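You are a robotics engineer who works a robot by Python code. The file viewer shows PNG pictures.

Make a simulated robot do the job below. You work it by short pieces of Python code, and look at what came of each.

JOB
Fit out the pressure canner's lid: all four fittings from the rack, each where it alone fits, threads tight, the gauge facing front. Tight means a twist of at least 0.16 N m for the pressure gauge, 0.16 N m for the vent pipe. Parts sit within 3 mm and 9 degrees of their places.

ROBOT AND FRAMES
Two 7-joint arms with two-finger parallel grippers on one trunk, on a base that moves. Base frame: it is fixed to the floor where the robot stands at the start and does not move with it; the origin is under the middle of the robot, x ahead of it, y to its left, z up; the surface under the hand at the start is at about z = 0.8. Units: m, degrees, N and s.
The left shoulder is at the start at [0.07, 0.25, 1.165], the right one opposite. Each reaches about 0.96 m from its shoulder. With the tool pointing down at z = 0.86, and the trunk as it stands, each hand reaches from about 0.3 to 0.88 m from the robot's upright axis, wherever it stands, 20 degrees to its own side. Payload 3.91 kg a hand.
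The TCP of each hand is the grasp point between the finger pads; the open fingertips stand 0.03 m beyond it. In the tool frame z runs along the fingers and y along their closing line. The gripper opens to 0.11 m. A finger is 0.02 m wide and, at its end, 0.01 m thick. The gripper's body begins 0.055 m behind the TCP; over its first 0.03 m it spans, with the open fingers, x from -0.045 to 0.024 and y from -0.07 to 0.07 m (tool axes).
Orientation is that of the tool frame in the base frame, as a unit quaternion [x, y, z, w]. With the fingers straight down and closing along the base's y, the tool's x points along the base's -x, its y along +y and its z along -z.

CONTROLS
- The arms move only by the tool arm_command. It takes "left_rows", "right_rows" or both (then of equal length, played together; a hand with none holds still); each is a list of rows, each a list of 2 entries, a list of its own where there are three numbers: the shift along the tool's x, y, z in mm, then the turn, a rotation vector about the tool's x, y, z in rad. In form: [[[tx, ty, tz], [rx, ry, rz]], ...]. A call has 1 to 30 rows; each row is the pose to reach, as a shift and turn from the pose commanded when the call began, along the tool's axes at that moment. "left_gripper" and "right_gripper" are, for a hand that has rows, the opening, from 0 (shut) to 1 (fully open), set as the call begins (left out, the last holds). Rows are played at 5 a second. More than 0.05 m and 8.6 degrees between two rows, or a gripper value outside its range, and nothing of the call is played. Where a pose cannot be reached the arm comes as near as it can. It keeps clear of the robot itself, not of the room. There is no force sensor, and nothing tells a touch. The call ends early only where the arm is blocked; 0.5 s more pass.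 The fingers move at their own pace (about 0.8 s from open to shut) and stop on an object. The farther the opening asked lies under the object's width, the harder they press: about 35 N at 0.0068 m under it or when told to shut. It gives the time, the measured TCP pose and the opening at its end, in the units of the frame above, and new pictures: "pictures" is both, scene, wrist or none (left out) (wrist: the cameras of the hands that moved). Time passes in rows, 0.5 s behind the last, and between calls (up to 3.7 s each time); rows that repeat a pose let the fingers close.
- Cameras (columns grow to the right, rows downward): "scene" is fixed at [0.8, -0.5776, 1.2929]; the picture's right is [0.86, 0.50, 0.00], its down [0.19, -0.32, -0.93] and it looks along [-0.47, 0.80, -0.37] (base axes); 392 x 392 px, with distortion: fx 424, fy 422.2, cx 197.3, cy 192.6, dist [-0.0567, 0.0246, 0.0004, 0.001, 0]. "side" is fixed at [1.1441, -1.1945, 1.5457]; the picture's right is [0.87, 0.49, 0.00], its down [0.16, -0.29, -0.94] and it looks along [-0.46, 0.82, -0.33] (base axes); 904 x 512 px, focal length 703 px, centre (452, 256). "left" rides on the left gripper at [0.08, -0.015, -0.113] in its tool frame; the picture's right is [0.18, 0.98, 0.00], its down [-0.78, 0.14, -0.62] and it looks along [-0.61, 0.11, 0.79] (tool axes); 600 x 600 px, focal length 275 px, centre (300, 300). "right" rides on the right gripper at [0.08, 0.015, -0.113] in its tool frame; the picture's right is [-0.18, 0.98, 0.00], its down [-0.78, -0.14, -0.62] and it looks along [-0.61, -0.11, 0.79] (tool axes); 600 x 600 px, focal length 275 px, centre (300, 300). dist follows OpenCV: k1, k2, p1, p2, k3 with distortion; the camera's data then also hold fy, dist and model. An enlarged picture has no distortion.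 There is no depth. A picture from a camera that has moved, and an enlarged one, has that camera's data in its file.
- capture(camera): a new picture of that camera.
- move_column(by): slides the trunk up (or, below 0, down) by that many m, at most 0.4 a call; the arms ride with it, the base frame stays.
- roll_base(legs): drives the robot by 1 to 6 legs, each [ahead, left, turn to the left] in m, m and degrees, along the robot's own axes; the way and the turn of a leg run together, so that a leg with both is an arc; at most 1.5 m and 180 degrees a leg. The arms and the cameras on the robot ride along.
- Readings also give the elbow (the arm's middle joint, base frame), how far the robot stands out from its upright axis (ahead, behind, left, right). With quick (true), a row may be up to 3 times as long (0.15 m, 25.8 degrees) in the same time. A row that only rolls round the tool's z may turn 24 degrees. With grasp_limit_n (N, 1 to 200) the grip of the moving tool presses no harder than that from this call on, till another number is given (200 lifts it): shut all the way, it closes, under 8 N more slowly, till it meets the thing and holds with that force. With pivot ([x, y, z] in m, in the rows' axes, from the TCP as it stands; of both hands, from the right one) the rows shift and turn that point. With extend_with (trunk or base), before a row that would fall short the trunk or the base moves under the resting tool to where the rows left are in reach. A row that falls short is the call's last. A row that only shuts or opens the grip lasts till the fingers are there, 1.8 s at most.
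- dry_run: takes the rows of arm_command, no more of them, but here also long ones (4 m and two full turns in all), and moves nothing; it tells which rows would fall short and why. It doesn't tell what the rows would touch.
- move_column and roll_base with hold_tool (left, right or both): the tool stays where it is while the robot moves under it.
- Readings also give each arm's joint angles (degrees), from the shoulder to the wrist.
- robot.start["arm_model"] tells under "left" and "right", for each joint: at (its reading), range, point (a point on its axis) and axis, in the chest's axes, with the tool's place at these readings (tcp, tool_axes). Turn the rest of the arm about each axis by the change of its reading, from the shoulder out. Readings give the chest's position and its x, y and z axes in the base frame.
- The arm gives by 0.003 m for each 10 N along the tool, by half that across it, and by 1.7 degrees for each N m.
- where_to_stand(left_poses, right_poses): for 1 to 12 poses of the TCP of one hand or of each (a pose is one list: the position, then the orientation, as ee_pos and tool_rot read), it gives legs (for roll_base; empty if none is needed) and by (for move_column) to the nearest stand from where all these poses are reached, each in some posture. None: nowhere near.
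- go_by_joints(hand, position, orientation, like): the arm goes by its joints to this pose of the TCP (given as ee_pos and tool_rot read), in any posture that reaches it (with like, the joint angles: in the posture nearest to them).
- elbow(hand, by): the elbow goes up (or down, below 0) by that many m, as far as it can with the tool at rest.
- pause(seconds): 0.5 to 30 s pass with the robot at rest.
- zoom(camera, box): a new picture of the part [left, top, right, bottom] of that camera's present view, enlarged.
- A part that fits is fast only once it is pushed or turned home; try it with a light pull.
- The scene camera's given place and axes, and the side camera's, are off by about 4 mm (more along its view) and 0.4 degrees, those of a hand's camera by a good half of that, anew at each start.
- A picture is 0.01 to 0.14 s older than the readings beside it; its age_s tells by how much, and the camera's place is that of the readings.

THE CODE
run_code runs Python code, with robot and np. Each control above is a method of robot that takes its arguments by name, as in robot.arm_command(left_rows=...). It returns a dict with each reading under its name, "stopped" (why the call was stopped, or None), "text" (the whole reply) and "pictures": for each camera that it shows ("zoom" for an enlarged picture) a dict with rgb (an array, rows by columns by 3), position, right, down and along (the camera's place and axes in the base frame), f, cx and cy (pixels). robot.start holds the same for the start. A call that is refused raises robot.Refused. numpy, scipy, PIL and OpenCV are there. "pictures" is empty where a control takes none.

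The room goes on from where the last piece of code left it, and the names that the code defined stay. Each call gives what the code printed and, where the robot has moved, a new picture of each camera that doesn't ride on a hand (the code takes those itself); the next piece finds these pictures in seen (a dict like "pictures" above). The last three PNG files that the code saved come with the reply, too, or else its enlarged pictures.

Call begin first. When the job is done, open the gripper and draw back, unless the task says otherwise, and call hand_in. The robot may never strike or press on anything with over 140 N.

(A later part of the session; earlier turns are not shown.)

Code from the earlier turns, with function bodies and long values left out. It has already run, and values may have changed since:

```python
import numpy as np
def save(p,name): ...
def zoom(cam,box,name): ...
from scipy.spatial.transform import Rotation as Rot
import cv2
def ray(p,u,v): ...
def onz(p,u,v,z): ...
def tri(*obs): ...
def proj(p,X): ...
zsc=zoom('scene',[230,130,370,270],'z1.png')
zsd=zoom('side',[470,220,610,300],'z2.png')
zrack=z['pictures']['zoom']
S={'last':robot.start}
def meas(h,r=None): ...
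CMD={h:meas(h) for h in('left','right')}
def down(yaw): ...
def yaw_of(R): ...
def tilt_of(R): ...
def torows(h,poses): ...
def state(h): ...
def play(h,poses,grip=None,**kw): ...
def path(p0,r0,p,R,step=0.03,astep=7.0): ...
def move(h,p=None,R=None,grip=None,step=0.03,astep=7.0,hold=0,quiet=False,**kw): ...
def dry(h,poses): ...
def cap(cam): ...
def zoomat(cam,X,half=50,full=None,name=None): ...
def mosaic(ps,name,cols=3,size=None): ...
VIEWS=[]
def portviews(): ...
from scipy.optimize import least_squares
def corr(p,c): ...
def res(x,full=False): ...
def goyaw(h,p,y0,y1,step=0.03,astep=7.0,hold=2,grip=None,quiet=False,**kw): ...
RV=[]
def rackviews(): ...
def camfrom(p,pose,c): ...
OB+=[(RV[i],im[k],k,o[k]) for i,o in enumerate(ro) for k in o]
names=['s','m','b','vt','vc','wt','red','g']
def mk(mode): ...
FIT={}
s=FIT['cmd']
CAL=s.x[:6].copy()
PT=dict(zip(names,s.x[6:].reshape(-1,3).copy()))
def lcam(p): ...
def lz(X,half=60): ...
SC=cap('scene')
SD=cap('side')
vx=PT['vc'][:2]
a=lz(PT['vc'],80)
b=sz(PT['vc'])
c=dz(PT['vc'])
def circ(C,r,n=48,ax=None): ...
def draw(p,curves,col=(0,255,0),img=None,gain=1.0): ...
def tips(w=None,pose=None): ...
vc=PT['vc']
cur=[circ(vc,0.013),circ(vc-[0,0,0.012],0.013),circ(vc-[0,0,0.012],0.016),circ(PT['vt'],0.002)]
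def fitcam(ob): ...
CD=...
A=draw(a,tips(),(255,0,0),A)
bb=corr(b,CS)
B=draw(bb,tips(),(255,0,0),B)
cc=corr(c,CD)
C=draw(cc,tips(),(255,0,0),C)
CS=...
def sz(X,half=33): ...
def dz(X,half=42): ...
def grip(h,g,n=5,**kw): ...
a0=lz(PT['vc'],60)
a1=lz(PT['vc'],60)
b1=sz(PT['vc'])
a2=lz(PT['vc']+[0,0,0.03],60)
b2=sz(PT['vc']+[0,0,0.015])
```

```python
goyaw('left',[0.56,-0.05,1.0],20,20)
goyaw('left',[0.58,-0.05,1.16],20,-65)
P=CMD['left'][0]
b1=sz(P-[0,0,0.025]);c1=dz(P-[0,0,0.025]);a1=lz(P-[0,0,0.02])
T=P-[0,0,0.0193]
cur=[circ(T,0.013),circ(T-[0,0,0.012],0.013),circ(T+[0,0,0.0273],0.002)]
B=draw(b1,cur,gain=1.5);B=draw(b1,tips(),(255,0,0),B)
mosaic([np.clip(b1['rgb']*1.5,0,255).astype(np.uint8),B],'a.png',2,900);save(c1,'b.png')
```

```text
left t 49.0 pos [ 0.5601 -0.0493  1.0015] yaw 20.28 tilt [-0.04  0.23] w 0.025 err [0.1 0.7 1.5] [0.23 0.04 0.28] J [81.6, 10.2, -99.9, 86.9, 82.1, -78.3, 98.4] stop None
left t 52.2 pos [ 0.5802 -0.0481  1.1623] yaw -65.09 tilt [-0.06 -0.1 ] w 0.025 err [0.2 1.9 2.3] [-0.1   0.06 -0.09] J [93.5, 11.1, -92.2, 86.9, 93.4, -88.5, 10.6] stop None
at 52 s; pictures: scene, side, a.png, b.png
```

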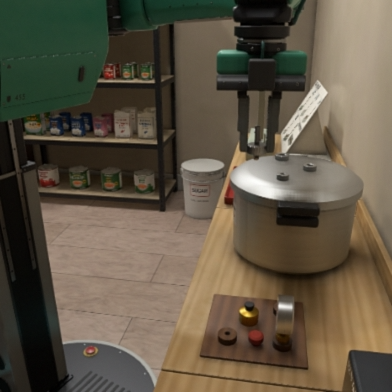

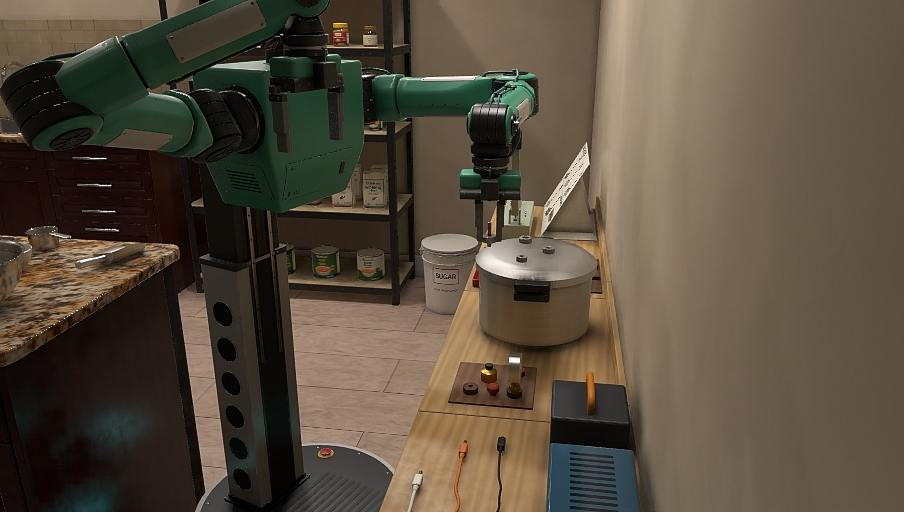

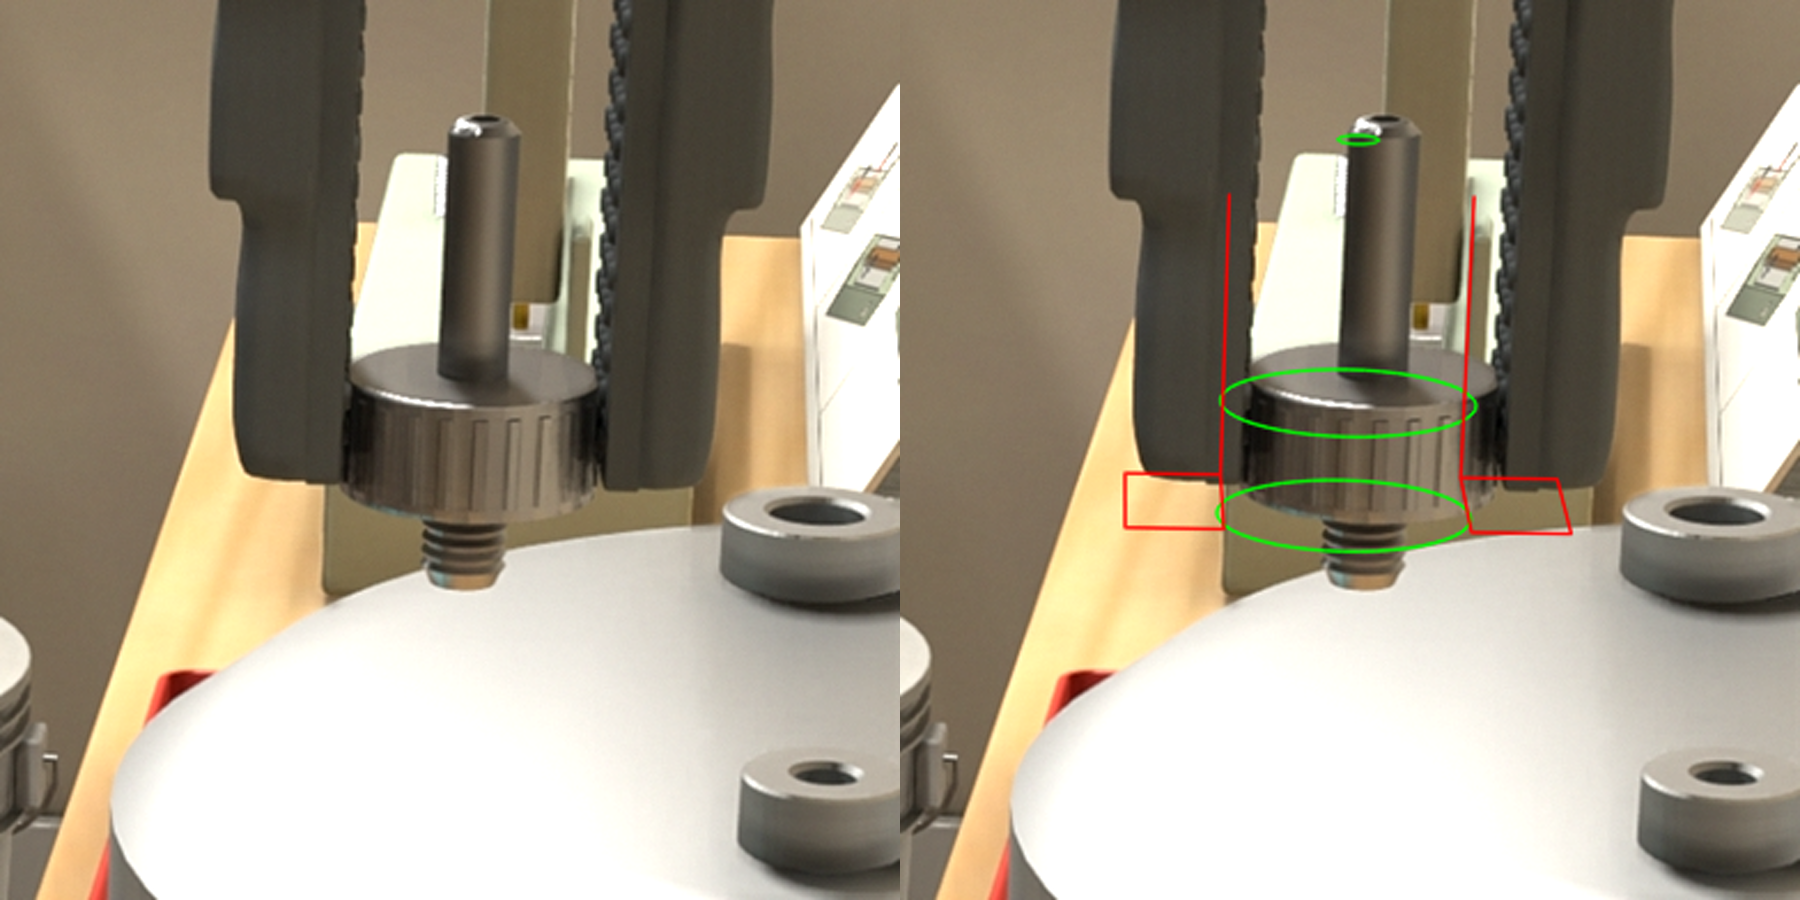

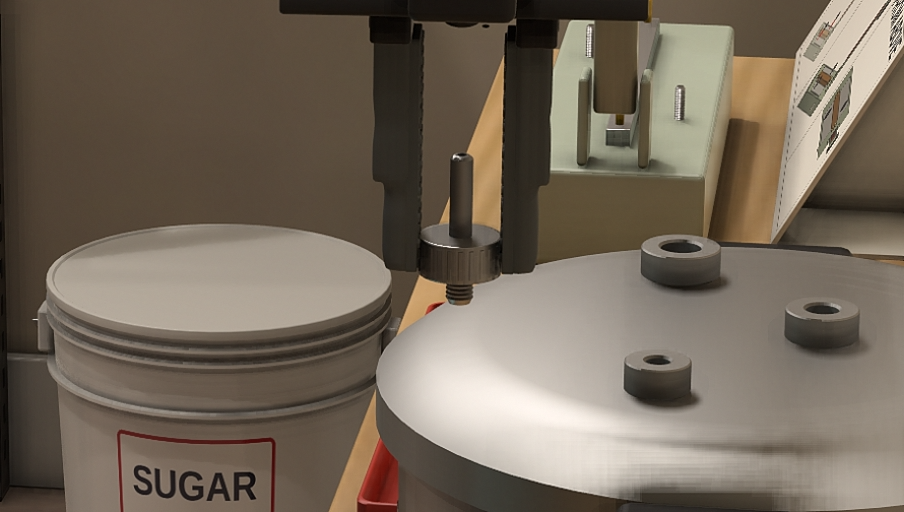

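```python
def dia(v,k,p1,p2,z):
    q=camfrom(v[k],v['cmd'],CAL);return np.linalg.norm(onz(q,*p1,z)-onz(q,*p2,z))*1000
print('s',dia(VIEWS[1],'s',(275,270),(361,276),1.006),dia(VIEWS[1],'s',(266,268),(367,276),1.007))
print('m',dia(VIEWS[4],'m',(265,288),(391,298),1.006),dia(VIEWS[4],'m',(256,286),(400,298),1.007))
print('b',dia(VIEWS[2],'b',(181,308),(342,314),1.006),dia(VIEWS[2],'b',(171,308),(352,314),1.007))
ps=PT['s']
goyaw('left',[ps[0],ps[1],1.14],-65,-65)
goyaw('left',[ps[0],ps[1],1.08],-65,-65,step=0.015)
def look(X,cur=(),half=60,gain=1.3):
    a=lz(X,half);b=sz(X);c=dz(X)
    return a,b,c
a,b,c=look(ps+[0,0,0.015])
cur=[circ(ps,0.0048),circ(ps,0.0125)]
mosaic([draw(a,cur),draw(b,cur)],'a.png',2,900)
```

```text
s 9.904428183562578 11.57331726957274
m 13.386660380175694 15.219259538524204
b 16.78090503041821 18.774396557948307
left t 55.0 pos [0.5316 0.2306 1.1435] yaw -65.09 tilt [-0.06 -0.1 ] w 0.025 err [0.8 1.9 3.5] [-0.1   0.06 -0.09] J [94.5, 51.0, -94.8, 113.2, 92.1, -87.6, -3.0] stop None
left t 56.9 pos [0.5317 0.2304 1.0832] yaw -65.09 tilt [-0.06 -0.1 ] w 0.025 err [0.9 1.7 3.2] [-0.1   0.06 -0.09] J [88.6, 50.5, -96.9, 112.5, 86.1, -82.8, -2.8] stop None
at 57 s; pictures: scene, side, a.png
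```

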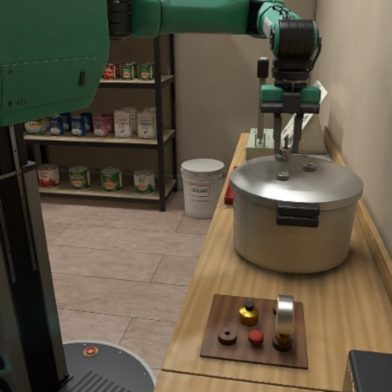

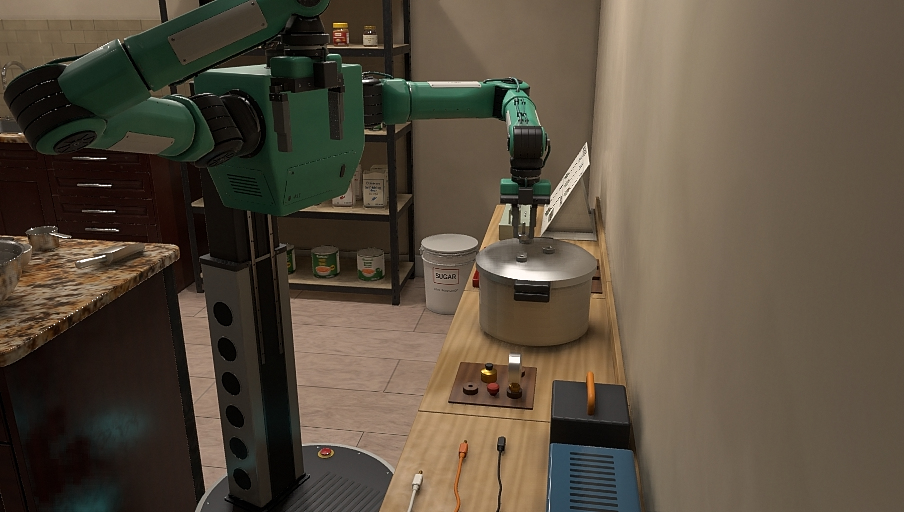

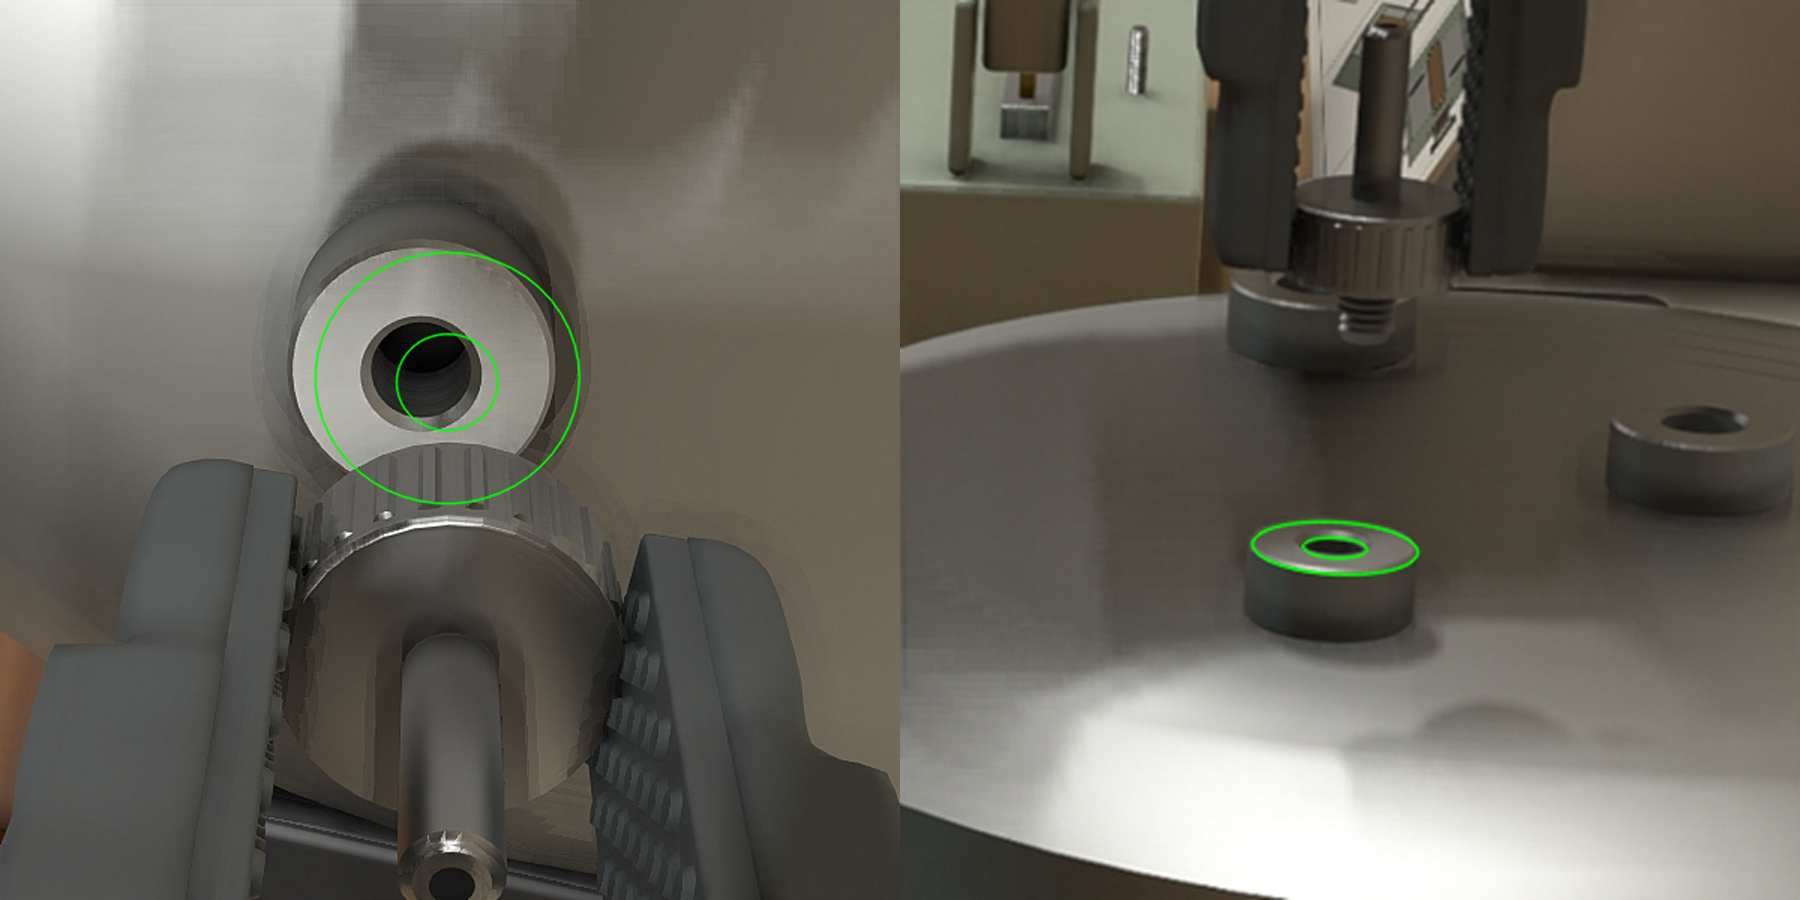

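```python
NV=[]
def nview():
    f=lcam(cap('left'));d={'cmd':CMD['left'],'pose':meas('left'),'full':f}
    for k in 'smb': d[k]=lcam(zoomat('left',PT[k],50,f))
    NV.append(d);return d
nview()
goyaw('left',[ps[0],ps[1],1.09],-65,-160);nview()
goyaw('left',[ps[0],ps[1],1.09],-160,20);nview()
goyaw('left',[ps[0],ps[1],1.09],20,105);nview()
mosaic([x[k] for k in 'sm' for x in NV],'a.png',4,450)
mosaic([x['s'] for x in NV],'b.png',2)
```

```text
left t 60.2 pos [0.5301 0.2323 1.0934] yaw -159.96 tilt [0.09 0.13] w 0.025 err [-0.7  3.6  3.4] [ 0.13 -0.09  0.04] J [90.4, 50.7, -98.0, 113.0, 86.9, -82.8, -97.4] stop None
left t 66.3 pos [0.5317 0.2317 1.091 ] yaw 19.81 tilt [-0.15  0.21] w 0.025 err [0.9 3.  1. ] [ 0.21  0.15 -0.19] J [88.4, 50.7, -95.3, 112.7, 86.5, -84.5, 82.0] stop None
left t 69.8 pos [0.5325 0.2303 1.0919] yaw 104.86 tilt [0.07 0.09] w 0.025 err [1.7 1.6 1.9] [ 0.09 -0.07 -0.14] J [89.5, 50.7, -95.5, 112.9, 87.1, -84.6, 167.1] stop None
at 70 s; pictures: scene, side, a.png, b.png
```

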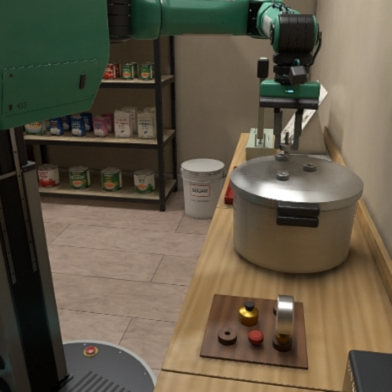

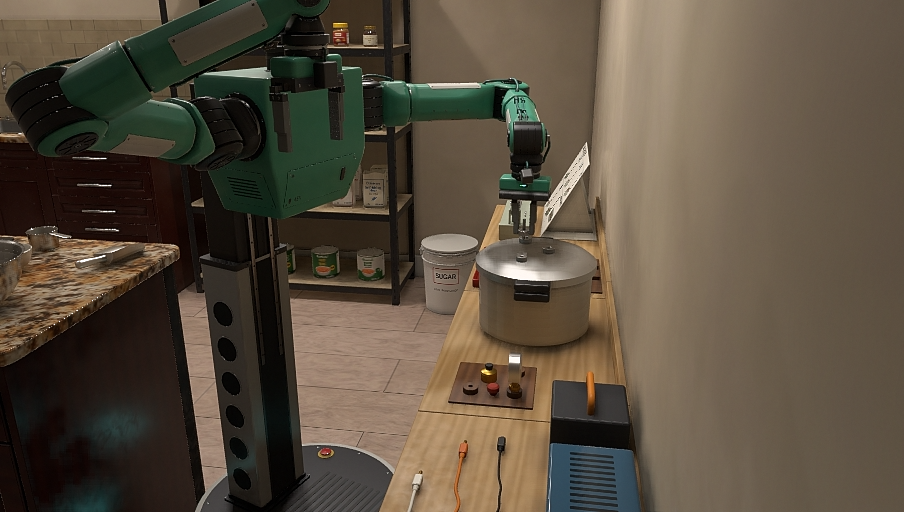

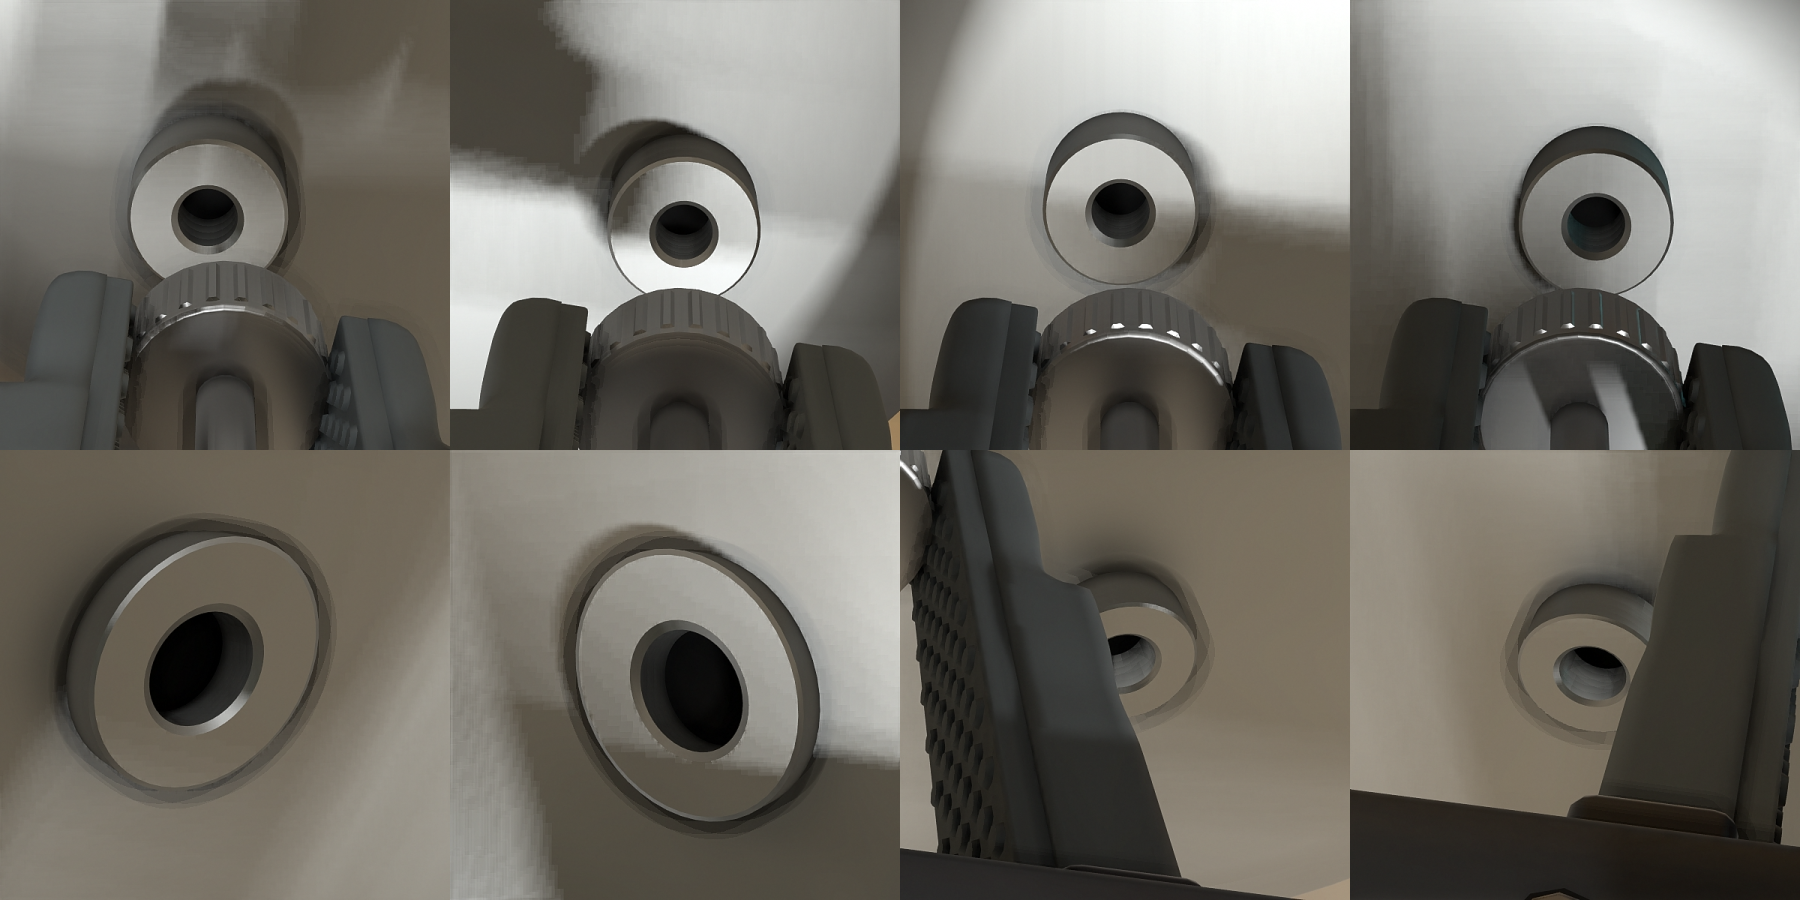

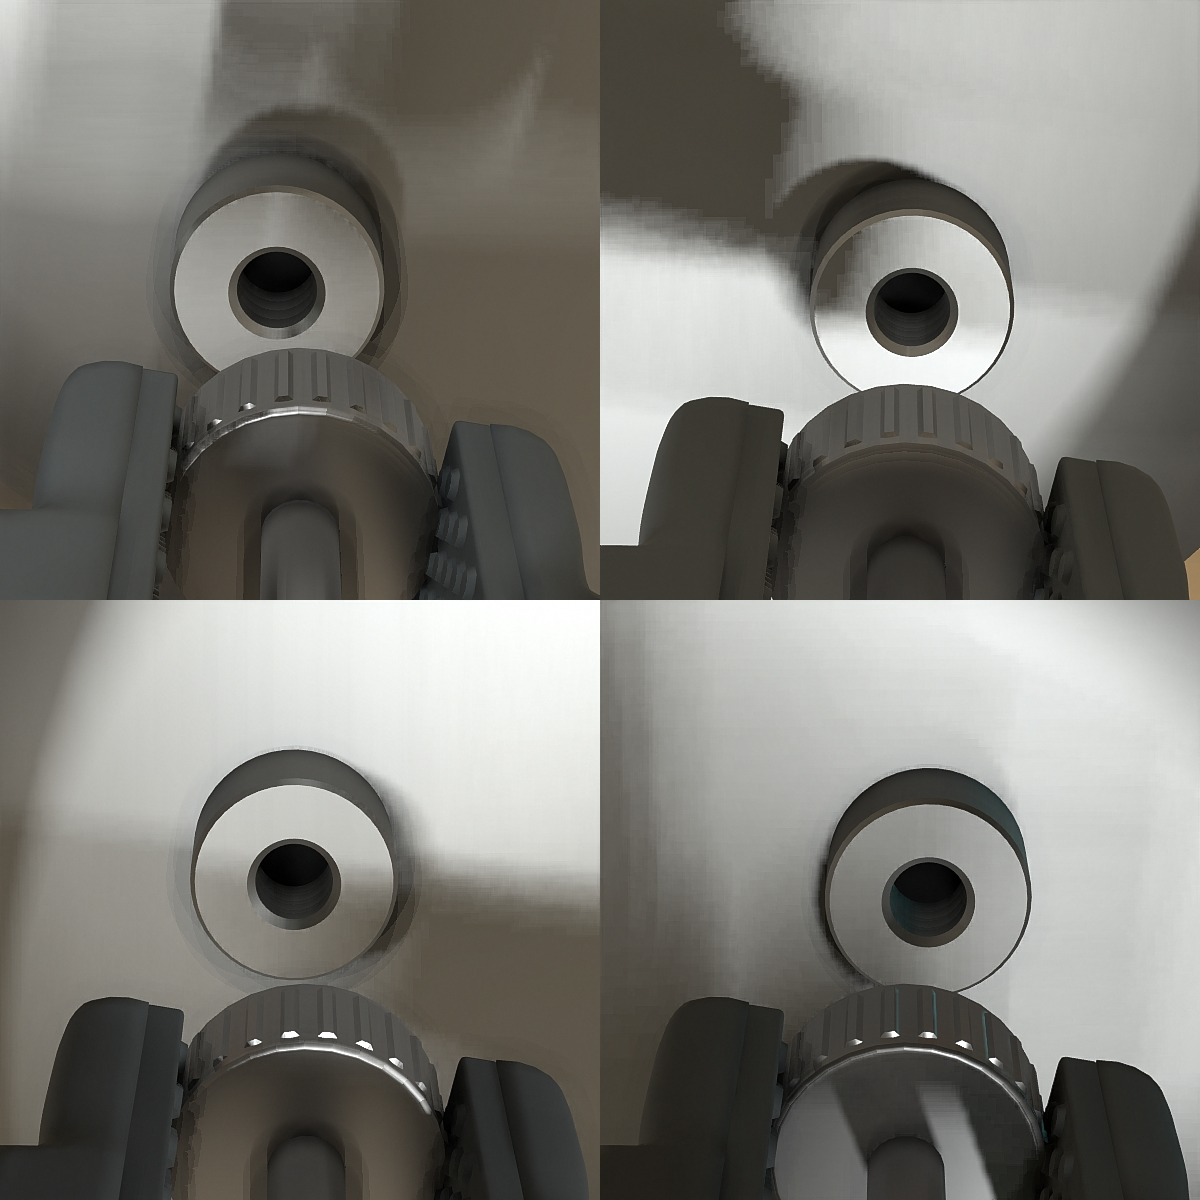

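```python
OB2=[(v,ik,k,uv,(0 if any(v is w for w in VIEWS) or v is RV[0] else 1)) for v,ik,k,uv in OB]
for v,uv in zip(NV,[(277,292),(312,312),(294,284),(328,302)]): OB2.append((v,'s','s',uv,1))
for v,uv in zip([NV[0],NV[1],NV[3]],[(272,297),(319,315),(323,301)]): OB2.append((v,'m','m',uv,1))
def res(x,full=False):
    c=x[:6];off=x[6:9];P=dict(zip(names,x[9:].reshape(-1,3)));r=[]
    for v,ik,k,uv,ep in OB2:
        q=camfrom(v[ik],(v['cmd'][0]+(off if ep==0 else 0),v['cmd'][1]),c)
        dist=(P[k]-q['position'])@q['along']
        r+=list((proj(q,P[k])-uv)/q['f']*dist/0.0003)
    if full: return np.array(r).reshape(-1,2)*0.3
    return np.r_[r,c[:3]/0.002,c[3:]/np.radians(0.3),off/0.003]
s=least_squares(res,np.r_[CAL,0,0,0,np.concatenate([PT[k] for k in names])],x_scale=0.001)
print(s.x[:3]*1000,np.degrees(s.x[3:6]),s.x[6:9]*1000,'rms',res(s.x,True).std());print(dict(zip(names,s.x[9:].reshape(-1,3).round(4).tolist())))
print(res(s.x,True).round(2).T)
CAL=s.x[:6].copy();PT=dict(zip(names,s.x[9:].reshape(-1,3).copy()))
# held vent pipe in the tool frame
q=camfrom(a2,(np.zeros(3),Rot.identity()),CAL)
for zt in(0.0183,0.0193,0.0203): print(zt,onz(q,302,294,zt)*1000,onz(q,301,440,zt-0.0273)*1000)
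```

```text
[-2.96205919e+00 -8.04522917e-01  1.17592891e-07] [-0.32197864  0.29825912  0.41402339] [-0.85099415 -0.70423026 -0.44861757] rms 0.42761292262498896
{'s': [0.5292, 0.2274, 1.005], 'm': [0.5615, 0.3157, 1.0049], 'b': [0.4806, 0.3632, 1.0054], 'vt': [0.5515, -0.0683, 0.8554], 'vc': [0.5513, -0.0684, 0.8274], 'wt': [0.5631, -0.0055, 0.8392], 'red': [0.5968, -0.0557, 0.8215], 'g': [0.6247, -0.0416, 0.8674]}
[[-0.36 -0.02 -0.12  0.23  0.01 -0.02 -0.03 -0.24  0.48  0.3   0.25  0.43
  -0.51  0.06 -0.3   0.25  0.2  -0.35 -0.2   0.47  0.16 -0.14  0.03 -0.04
   0.21  0.35  0.26  0.21  0.62  0.29  0.56 -0.7   0.92 -0.98  0.13 -0.84
  -1.6 ]
 [-0.46 -0.33 -0.39 -0.53 -0.38 -0.07  0.35 -0.12  0.05  0.04 -0.18  0.07
   0.36  0.32  0.46  0.23  0.44  0.13  0.77  0.14  0.09 -0.05 -0.21 -0.35
   0.31 -0.25 -0.34  0.06 -0.37 -0.37  0.55  0.37 -0.08 -0.81  0.1   0.89
  -0.39]]
0.0183 [ 1.46616767 -0.57423171 18.3       ] [ 1.63425885 -1.05628835 -9.        ]
0.0193 [ 0.89060199 -0.45823558 19.3       ] [ 0.90922344 -0.9144784  -8.        ]
0.0203 [ 0.31503632 -0.34223946 20.3       ] [ 0.18418804 -0.77266846 -7.        ]
at 70 s; pictures: none, as the robot has not moved
```

```python
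s=FIT['cmd'];CAL=s.x[:6].copy();PT=dict(zip(names,s.x[6:].reshape(-1,3).copy()))
for k in 'sm':
    ob=[(camfrom(v[ik],v['cmd'],CAL),*uv) for v,ik,kk,uv,ep in OB2 if ep==1 and kk==k]
    X,r_=tri(*ob);print(k,X,r_,(X-PT[k])*1000)
    for o in ob: print('  ',(onz(*o,X[2])-X)[:2]*1000)
q=camfrom(a2,(np.zeros(3),Rot.identity()),CAL)
for zt in(0.0183,0.0193,0.0203): print(zt,onz(q,302,294,zt)*1000,onz(q,301,440,zt-0.0273)*1000)
for v in NV: print((v['pose'][0]-v['cmd'][0])*1000)
print(S['last']['chest position'],S['last']['chest axes'],S['last']['robot x, y, heading'])
```

```text
s [0.529  0.2272 1.0059] [0.6, 1.0, 0.8, 1.2] [-1.78580036 -1.45649237 -1.10992566]
   [-0.47241254  0.47880569]
   [ 0.94241714 -0.35972228]
   [ 0.65681487 -0.46958085]
   [-1.18428173  0.4461122 ]
m [0.5605 0.3157 1.0054] [0.1, 1.5, 1.5] [-1.71240775 -1.16888938 -1.61566231]
   [0.04318795 0.09895457]
   [ 1.44969915 -0.55858322]
   [-1.45807478  0.60760322]
0.0183 [ 1.54019067 -0.09380395 18.3       ] [ 1.82904742 -0.45346017 -9.        ]
0.0193 [ 0.95611696  0.02283556 19.3       ] [ 1.09443182 -0.30966102 -8.        ]
0.0203 [ 0.37204324  0.13947507 20.3       ] [ 0.35981622 -0.16586188 -7.        ]
[0.91419964 1.74350763 3.2       ]
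[-0.68580036  3.64350763  3.4       ]
[0.91419964 3.04350763 1.        ]
[1.71419964 1.64350763 1.9       ]
[0.0056, -0.0002, 1.3224] [[1.0, 0.0, -0.0036], [0.0, 1.0, 0.0005], [0.0036, -0.0005, 1.0]] [0.0015, -0.0001, -0.2]
at 70 s; pictures: none, as the robot has not moved
```

```python
from scipy.ndimage import map_coordinates,gaussian_filter
def projN(p,X):
    d=X-p['position'];z=d@p['along'];return p['cx']+p['f']*(d@p['right'])/z,p['cy']+p['f']*(d@p['down'])/z
def findcirc(p,C,rs,rng=0.004,dr=0.00015):
    g=gaussian_filter(np.log(p['rgb'].astype(float).mean(2)+20),1.0)
    t=np.linspace(0,2*np.pi,72,endpoint=False);U=np.c_[np.cos(t),np.sin(t),0*t]
    best=np.array(C,float)
    for rg,st in((rng,0.0002),(0.0003,0.00005)):
        xs=np.arange(-rg,rg+1e-9,st);G=np.array([[x,y,0] for x in xs for y in xs])+best
        sc=0
        for r in rs:
            v=[]
            for rr in(r-dr,r+dr):
                u_,v_=projN(p,G[:,None,:]+U[None]*rr);v.append(map_coordinates(g,[v_-0.5,u_-0.5],order=1,mode='nearest'))
            sc=sc+np.sqrt(np.abs(v[0]-v[1])).mean(1)
        best=G[np.argmax(sc)]
    return best,sc.max()
RP={'s':(0.0058,0.0124),'m':(0.0076,0.0142),'b':(0.0094,0.016)}
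PL={'s':np.array([0.5290,0.2272,1.0059])}
PL['m']=PL['s']+(PT['m']-PT['s']);PL['b']=PL['s']+(PT['b']-PT['s'])
def locate(keys='smb',show=True):
    f=lcam(cap('left'));out={};ims=[]
    for k in keys:
        u,v=proj(f,PL[k])
        if not(20<u<580 and 20<v<400): continue
        p=lcam(zoomat('left',PL[k],50,f));X,sc=findcirc(p,PL[k],RP[k]);out[k]=X-PL[k]
        print(k,((X-PL[k])*1000).round(2),round(sc,2));ims.append(draw(p,[circ(X,r) for r in RP[k]]))
    return out,ims
OFF=np.array([0.00037,0,0])
def tcp_for(xy,z,yaw,off=None):
    o=down(yaw).apply(OFF if off is None else off);return np.array([xy[0]-o[0],xy[1]-o[1],z])
goyaw('left',tcp_for(PL['s'],1.075,100),105,100,step=0.01)
o1,i1=locate('smb')
goyaw('left',tcp_for(PL['s'],1.053,100),100,100,step=0.006)
o2,i2=locate('smb')
b=sz(PL['s']+[0,0,0.01]);c=dz(PL['s']+[0,0,0.01])
mosaic(i1+i2,'a.png',3,450);mosaic([b,c['rgb'][:,196:708]],'b.png',2,900)
```

```text
left t 70.6 pos [0.5298 0.2295 1.0758] yaw 100.23 tilt [0.07 0.09] w 0.025 err [0.9 1.9 0.8] [ 0.09 -0.07  0.23] J [87.9, 50.5, -96.2, 112.8, 85.5, -83.4, 162.9] stop None
s [-0.6  0.9  0. ] 1.03
m [-0.1  1.3  0. ] 0.59
b [-3.95  4.3   0.  ] 0.16
left t 72.0 pos [0.5291 0.2299 1.0546] yaw 100.23 tilt [0.07 0.09] w 0.025 err [0.2 2.3 1.6] [ 0.09 -0.07  0.23] J [85.8, 50.3, -96.9, 112.4, 83.4, -81.7, 163.0] stop None
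s [ 2.15 -3.95  0.  ] 0.66
m [0.95 0.8  0.  ] 0.39
b [-2.95  0.55  0.  ] 0.31
at 72 s; pictures: scene, side, a.png, b.png
```

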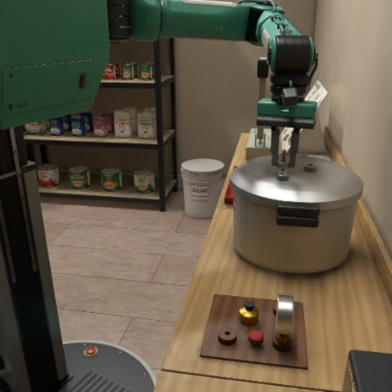

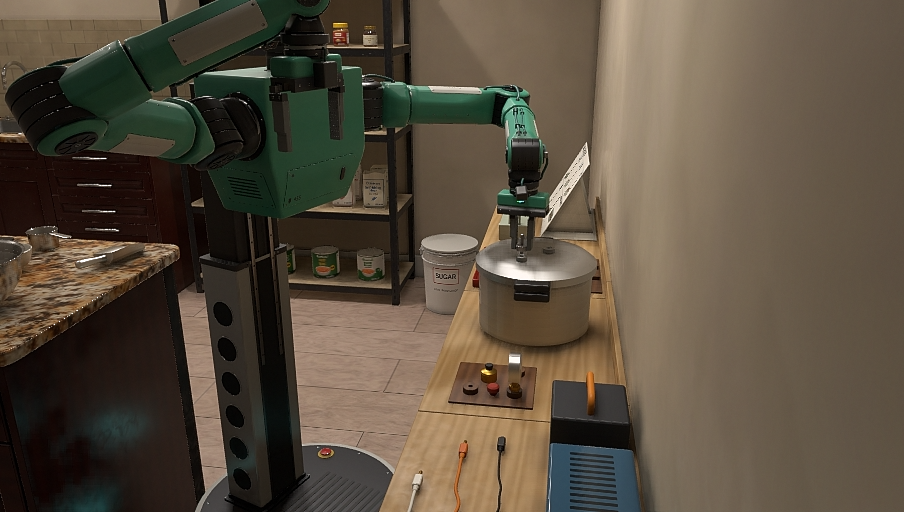

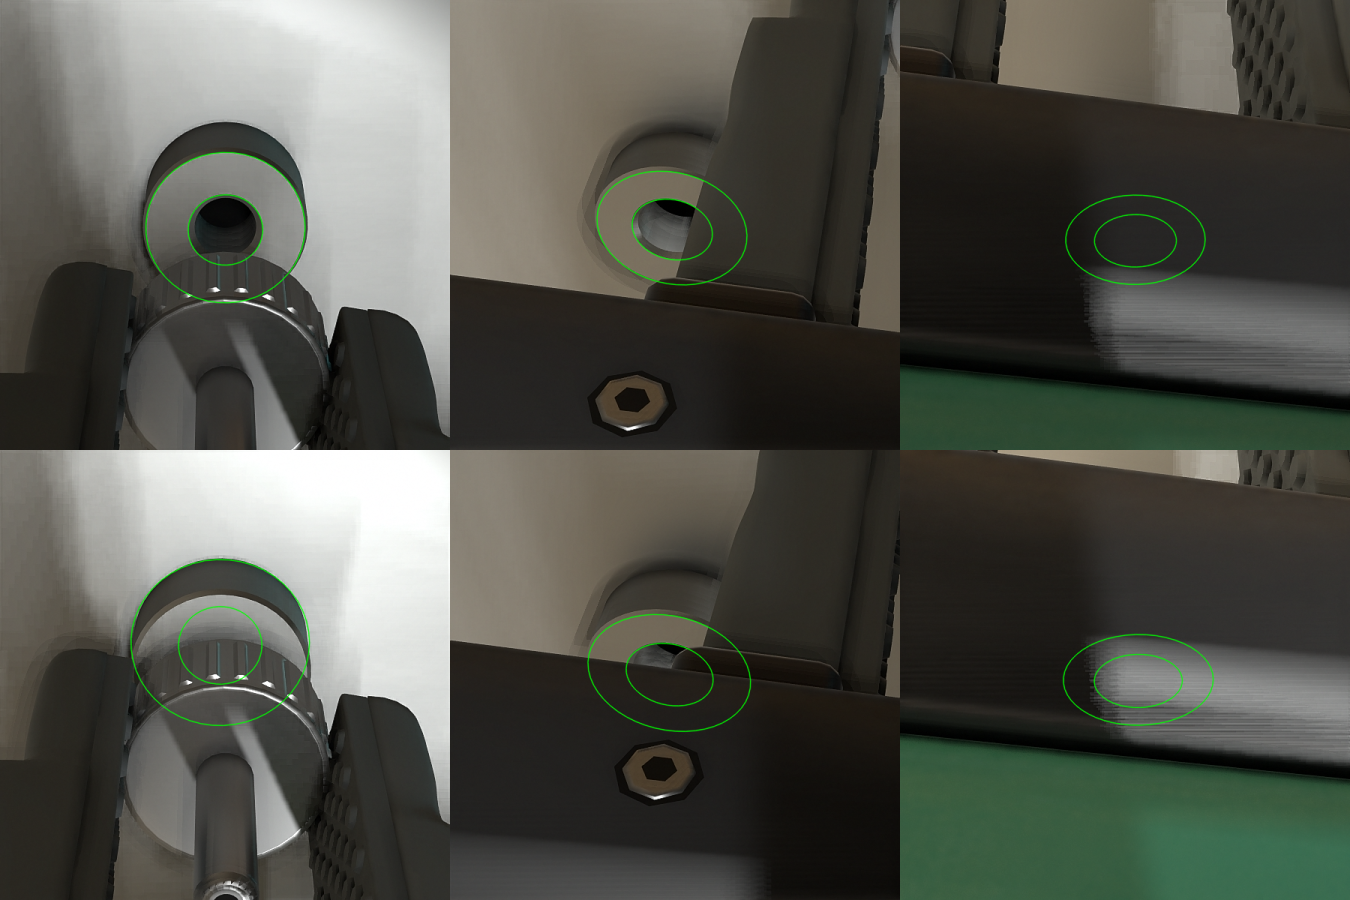

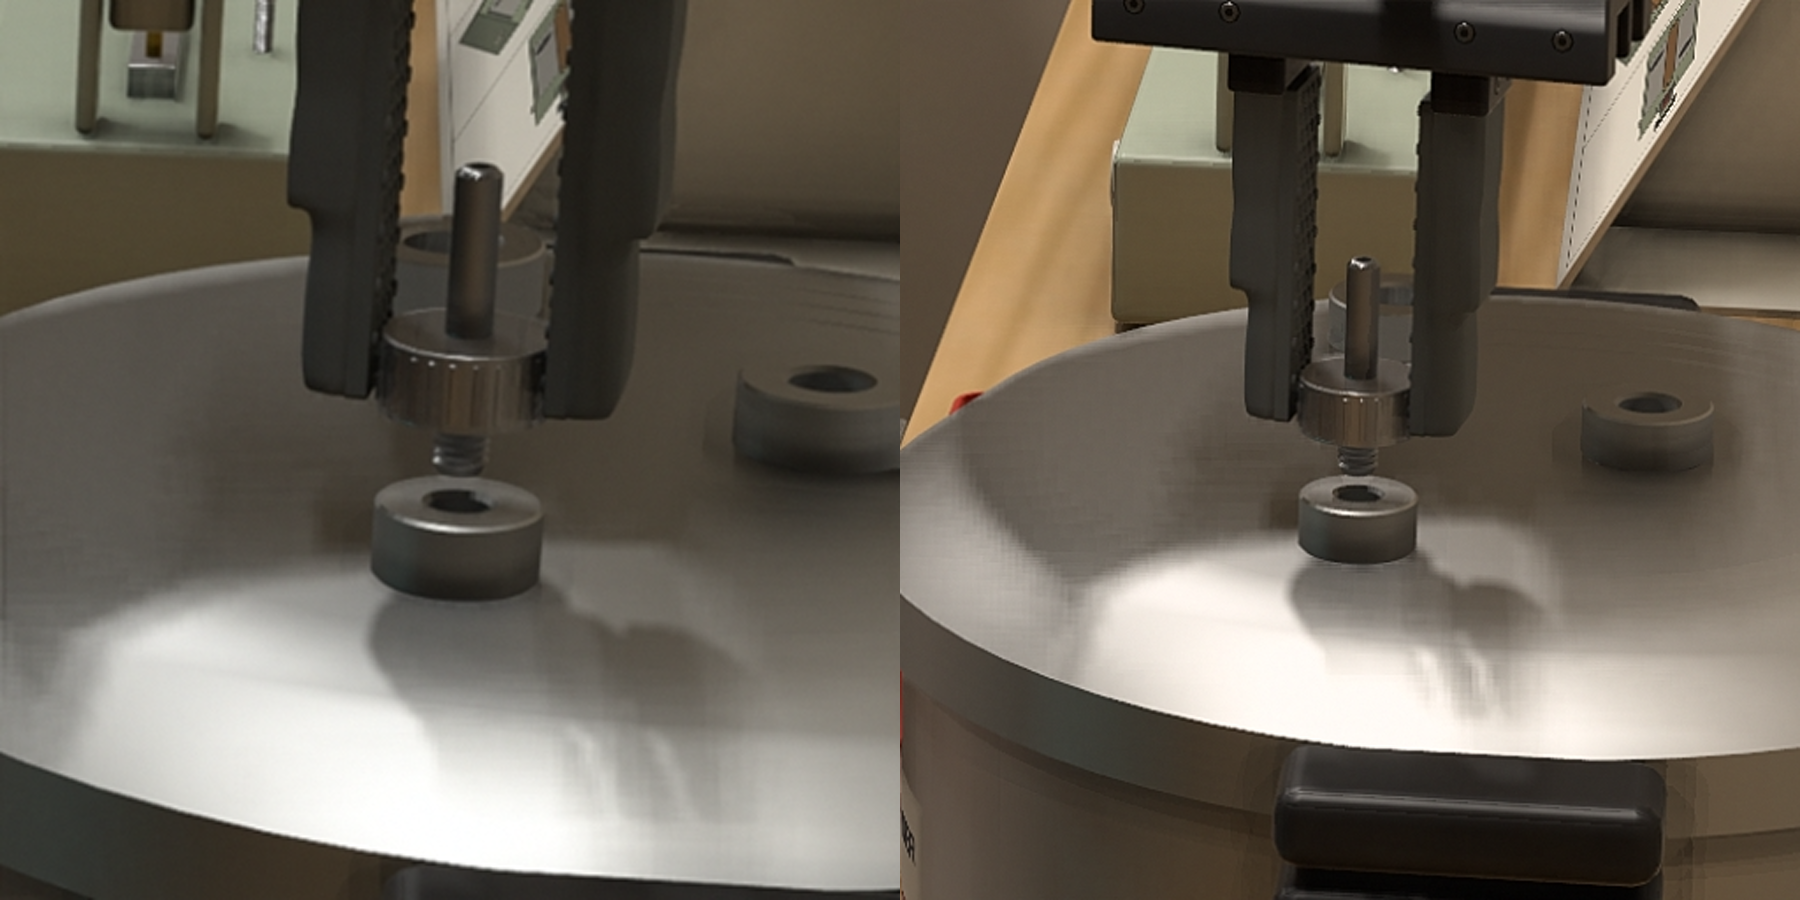

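```python
xy=PL['s'][:2]+[-0.0003,0.0006]
ims=[];hs=[]
def crop(p,X,hw=70,hh=None):
    hh=hh or hw;u,v=proj(p,X);u=int(round(u));v=int(round(v));im=cv2.copyMakeBorder(p['rgb'],300,300,300,300,cv2.BORDER_CONSTANT);return im[v-hh+300:v+hh+300,u-hw+300:u+hw+300]
def br(im,g=1.5): return np.clip(im.astype(float)*g,0,255).astype(np.uint8)
for zz in(1.047,1.044,1.041,1.038):
    goyaw('left',tcp_for(xy,zz,100),100,100,step=0.002)
    b=sz(PL['s']+[0,0,0.01]);ims.append(br(crop(b,PL['s']+[0,0,0.012],90)));hs.append(lz(PL['s']+[0,0,0.01]))
mosaic(ims,'a.png',4,450);mosaic(hs,'b.png',4,450)
```

```text
left t 73.3 pos [0.5293 0.2305 1.0477] yaw 100.23 tilt [0.15 0.18] w 0.025 err [0.7 2.3 0.7] [ 0.18 -0.15  0.23] J [85.2, 50.3, -97.1, 112.3, 82.7, -81.2, 163.0] stop None
left t 74.3 pos [0.5293 0.2287 1.0443] yaw 100.23 tilt [0.15 0.18] w 0.025 err [0.7 0.5 0.3] [ 0.18 -0.15  0.23] J [84.9, 50.2, -97.2, 112.2, 82.3, -80.9, 163.1] stop None
left t 75.2 pos [0.5292 0.2287 1.0443] yaw 100.14 tilt [0.23 0.1 ] w 0.025 err [0.6 0.5 3.3] [ 0.1  -0.24  0.14] J [84.8, 50.2, -97.2, 112.1, 82.3, -80.8, 163.0] stop None
left t 76.1 pos [0.5292 0.2287 1.0443] yaw 100.14 tilt [0.23 0.1 ] w 0.025 err [0.6 0.5 6.3] [ 0.1  -0.24  0.14] J [84.7, 50.2, -97.1, 112.0, 82.3, -80.8, 162.9] stop None
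at 76 s; pictures: scene, side, a.png, b.png
```

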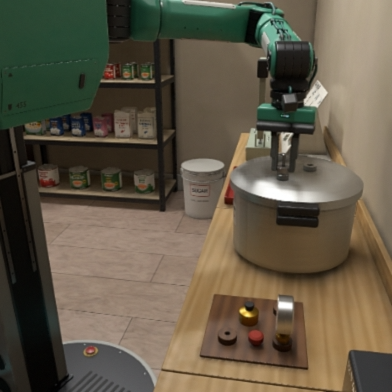

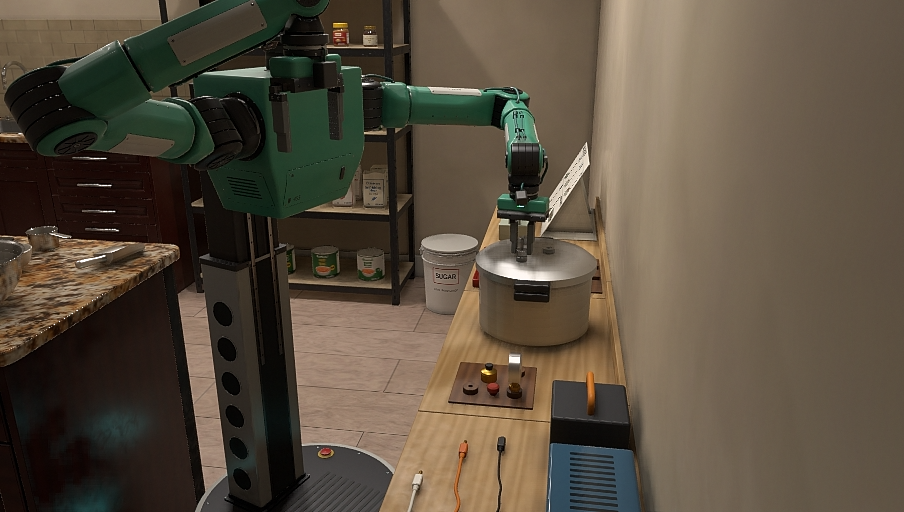

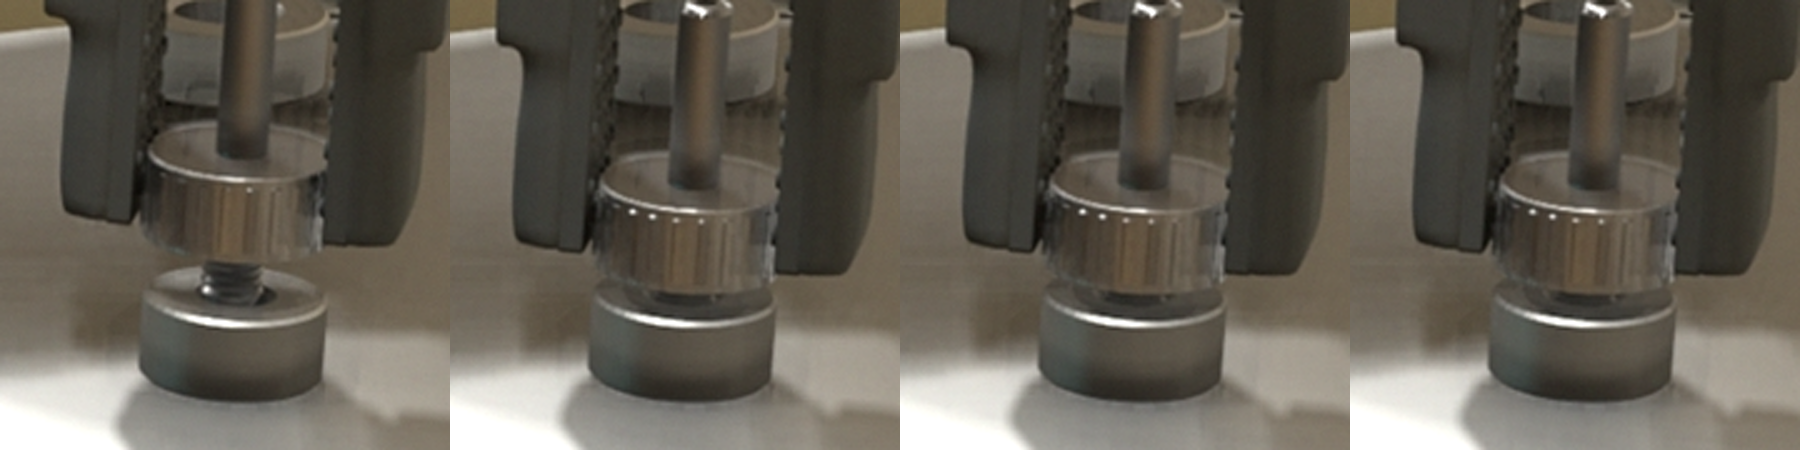

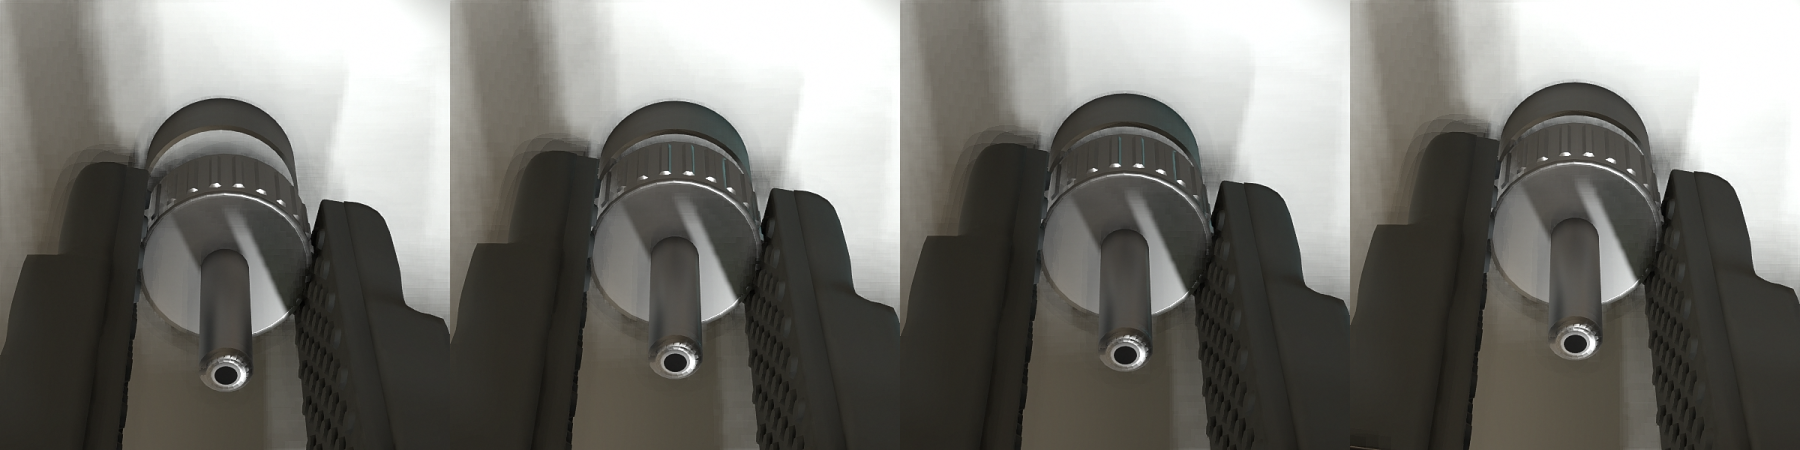

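```python
def held(zt=0.018,half=45):
    P,Rr=CMD['left'];return lz(P+Rr.apply([0,0,zt]),half)
def screw(xy,z0,z1,y0,y1,off=None,astep=8.0,hold=1,**kw):
    n=int(np.ceil(abs(y1-y0)/astep))
    ps=[(tcp_for(xy,z0+(z1-z0)*k/n,y0+(y1-y0)*k/n,off),down(y0+(y1-y0)*k/n)) for k in range(1,n+1)]
    r=play('left',ps+[ps[-1]]*hold,**kw);state('left');return r
goyaw('left',tcp_for(xy,1.041,100),100,100,step=0.002,grip=0.0,grasp_limit_n=16)
hs=[held()];ims=[]
y=100;zz=1.041
for i in range(3):
    r=screw(xy,zz,zz-0.0004,y,y-55);y-=55;zz-=0.0004
    hs.append(held());b=sz(PL['s']+[0,0,0.01]);ims.append(br(crop(b,PL['s']+[0,0,0.012],90)))
    if r['stopped']:break
mosaic(ims,'a.png',4,450);mosaic(hs,'b.png',4,450)
```

```text
left t 77.0 pos [0.5292 0.2287 1.0443] yaw 100.14 tilt [0.15 0.18] w 0.0251 err [0.6 0.5 3.3] [ 0.18 -0.15  0.14] J [84.7, 50.2, -97.1, 112.1, 82.2, -80.9, 163.0] stop None
left t 78.8 pos [0.5295 0.2287 1.0441] yaw 45.28 tilt [ 0.19 -0.17] w 0.0251 err [0.5 0.6 3.5] [-0.17 -0.19  0.28] J [86.5, 50.1, -99.2, 112.1, 83.1, -79.6, 108.0] stop None
left t 80.8 pos [0.5303 0.2285 1.0437] yaw -10.10 tilt [0.12 0.1 ] w 0.0251 err [1.2 0.8 3.5] [ 0.1  -0.12 -0.1 ] J [87.6, 49.9, -100.6, 112.0, 83.6, -78.9, 52.8] stop None
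left t 82.5 pos [0.5301 0.2283 1.0434] yaw -65.09 tilt [0.06 0.1 ] w 0.0251 err [1.2 0.8 3.6] [ 0.1  -0.06 -0.09] J [89.2, 49.6, -102.5, 112.0, 84.3, -78.1, -1.9] stop None
at 82 s; pictures: scene, side, a.png, b.png
```

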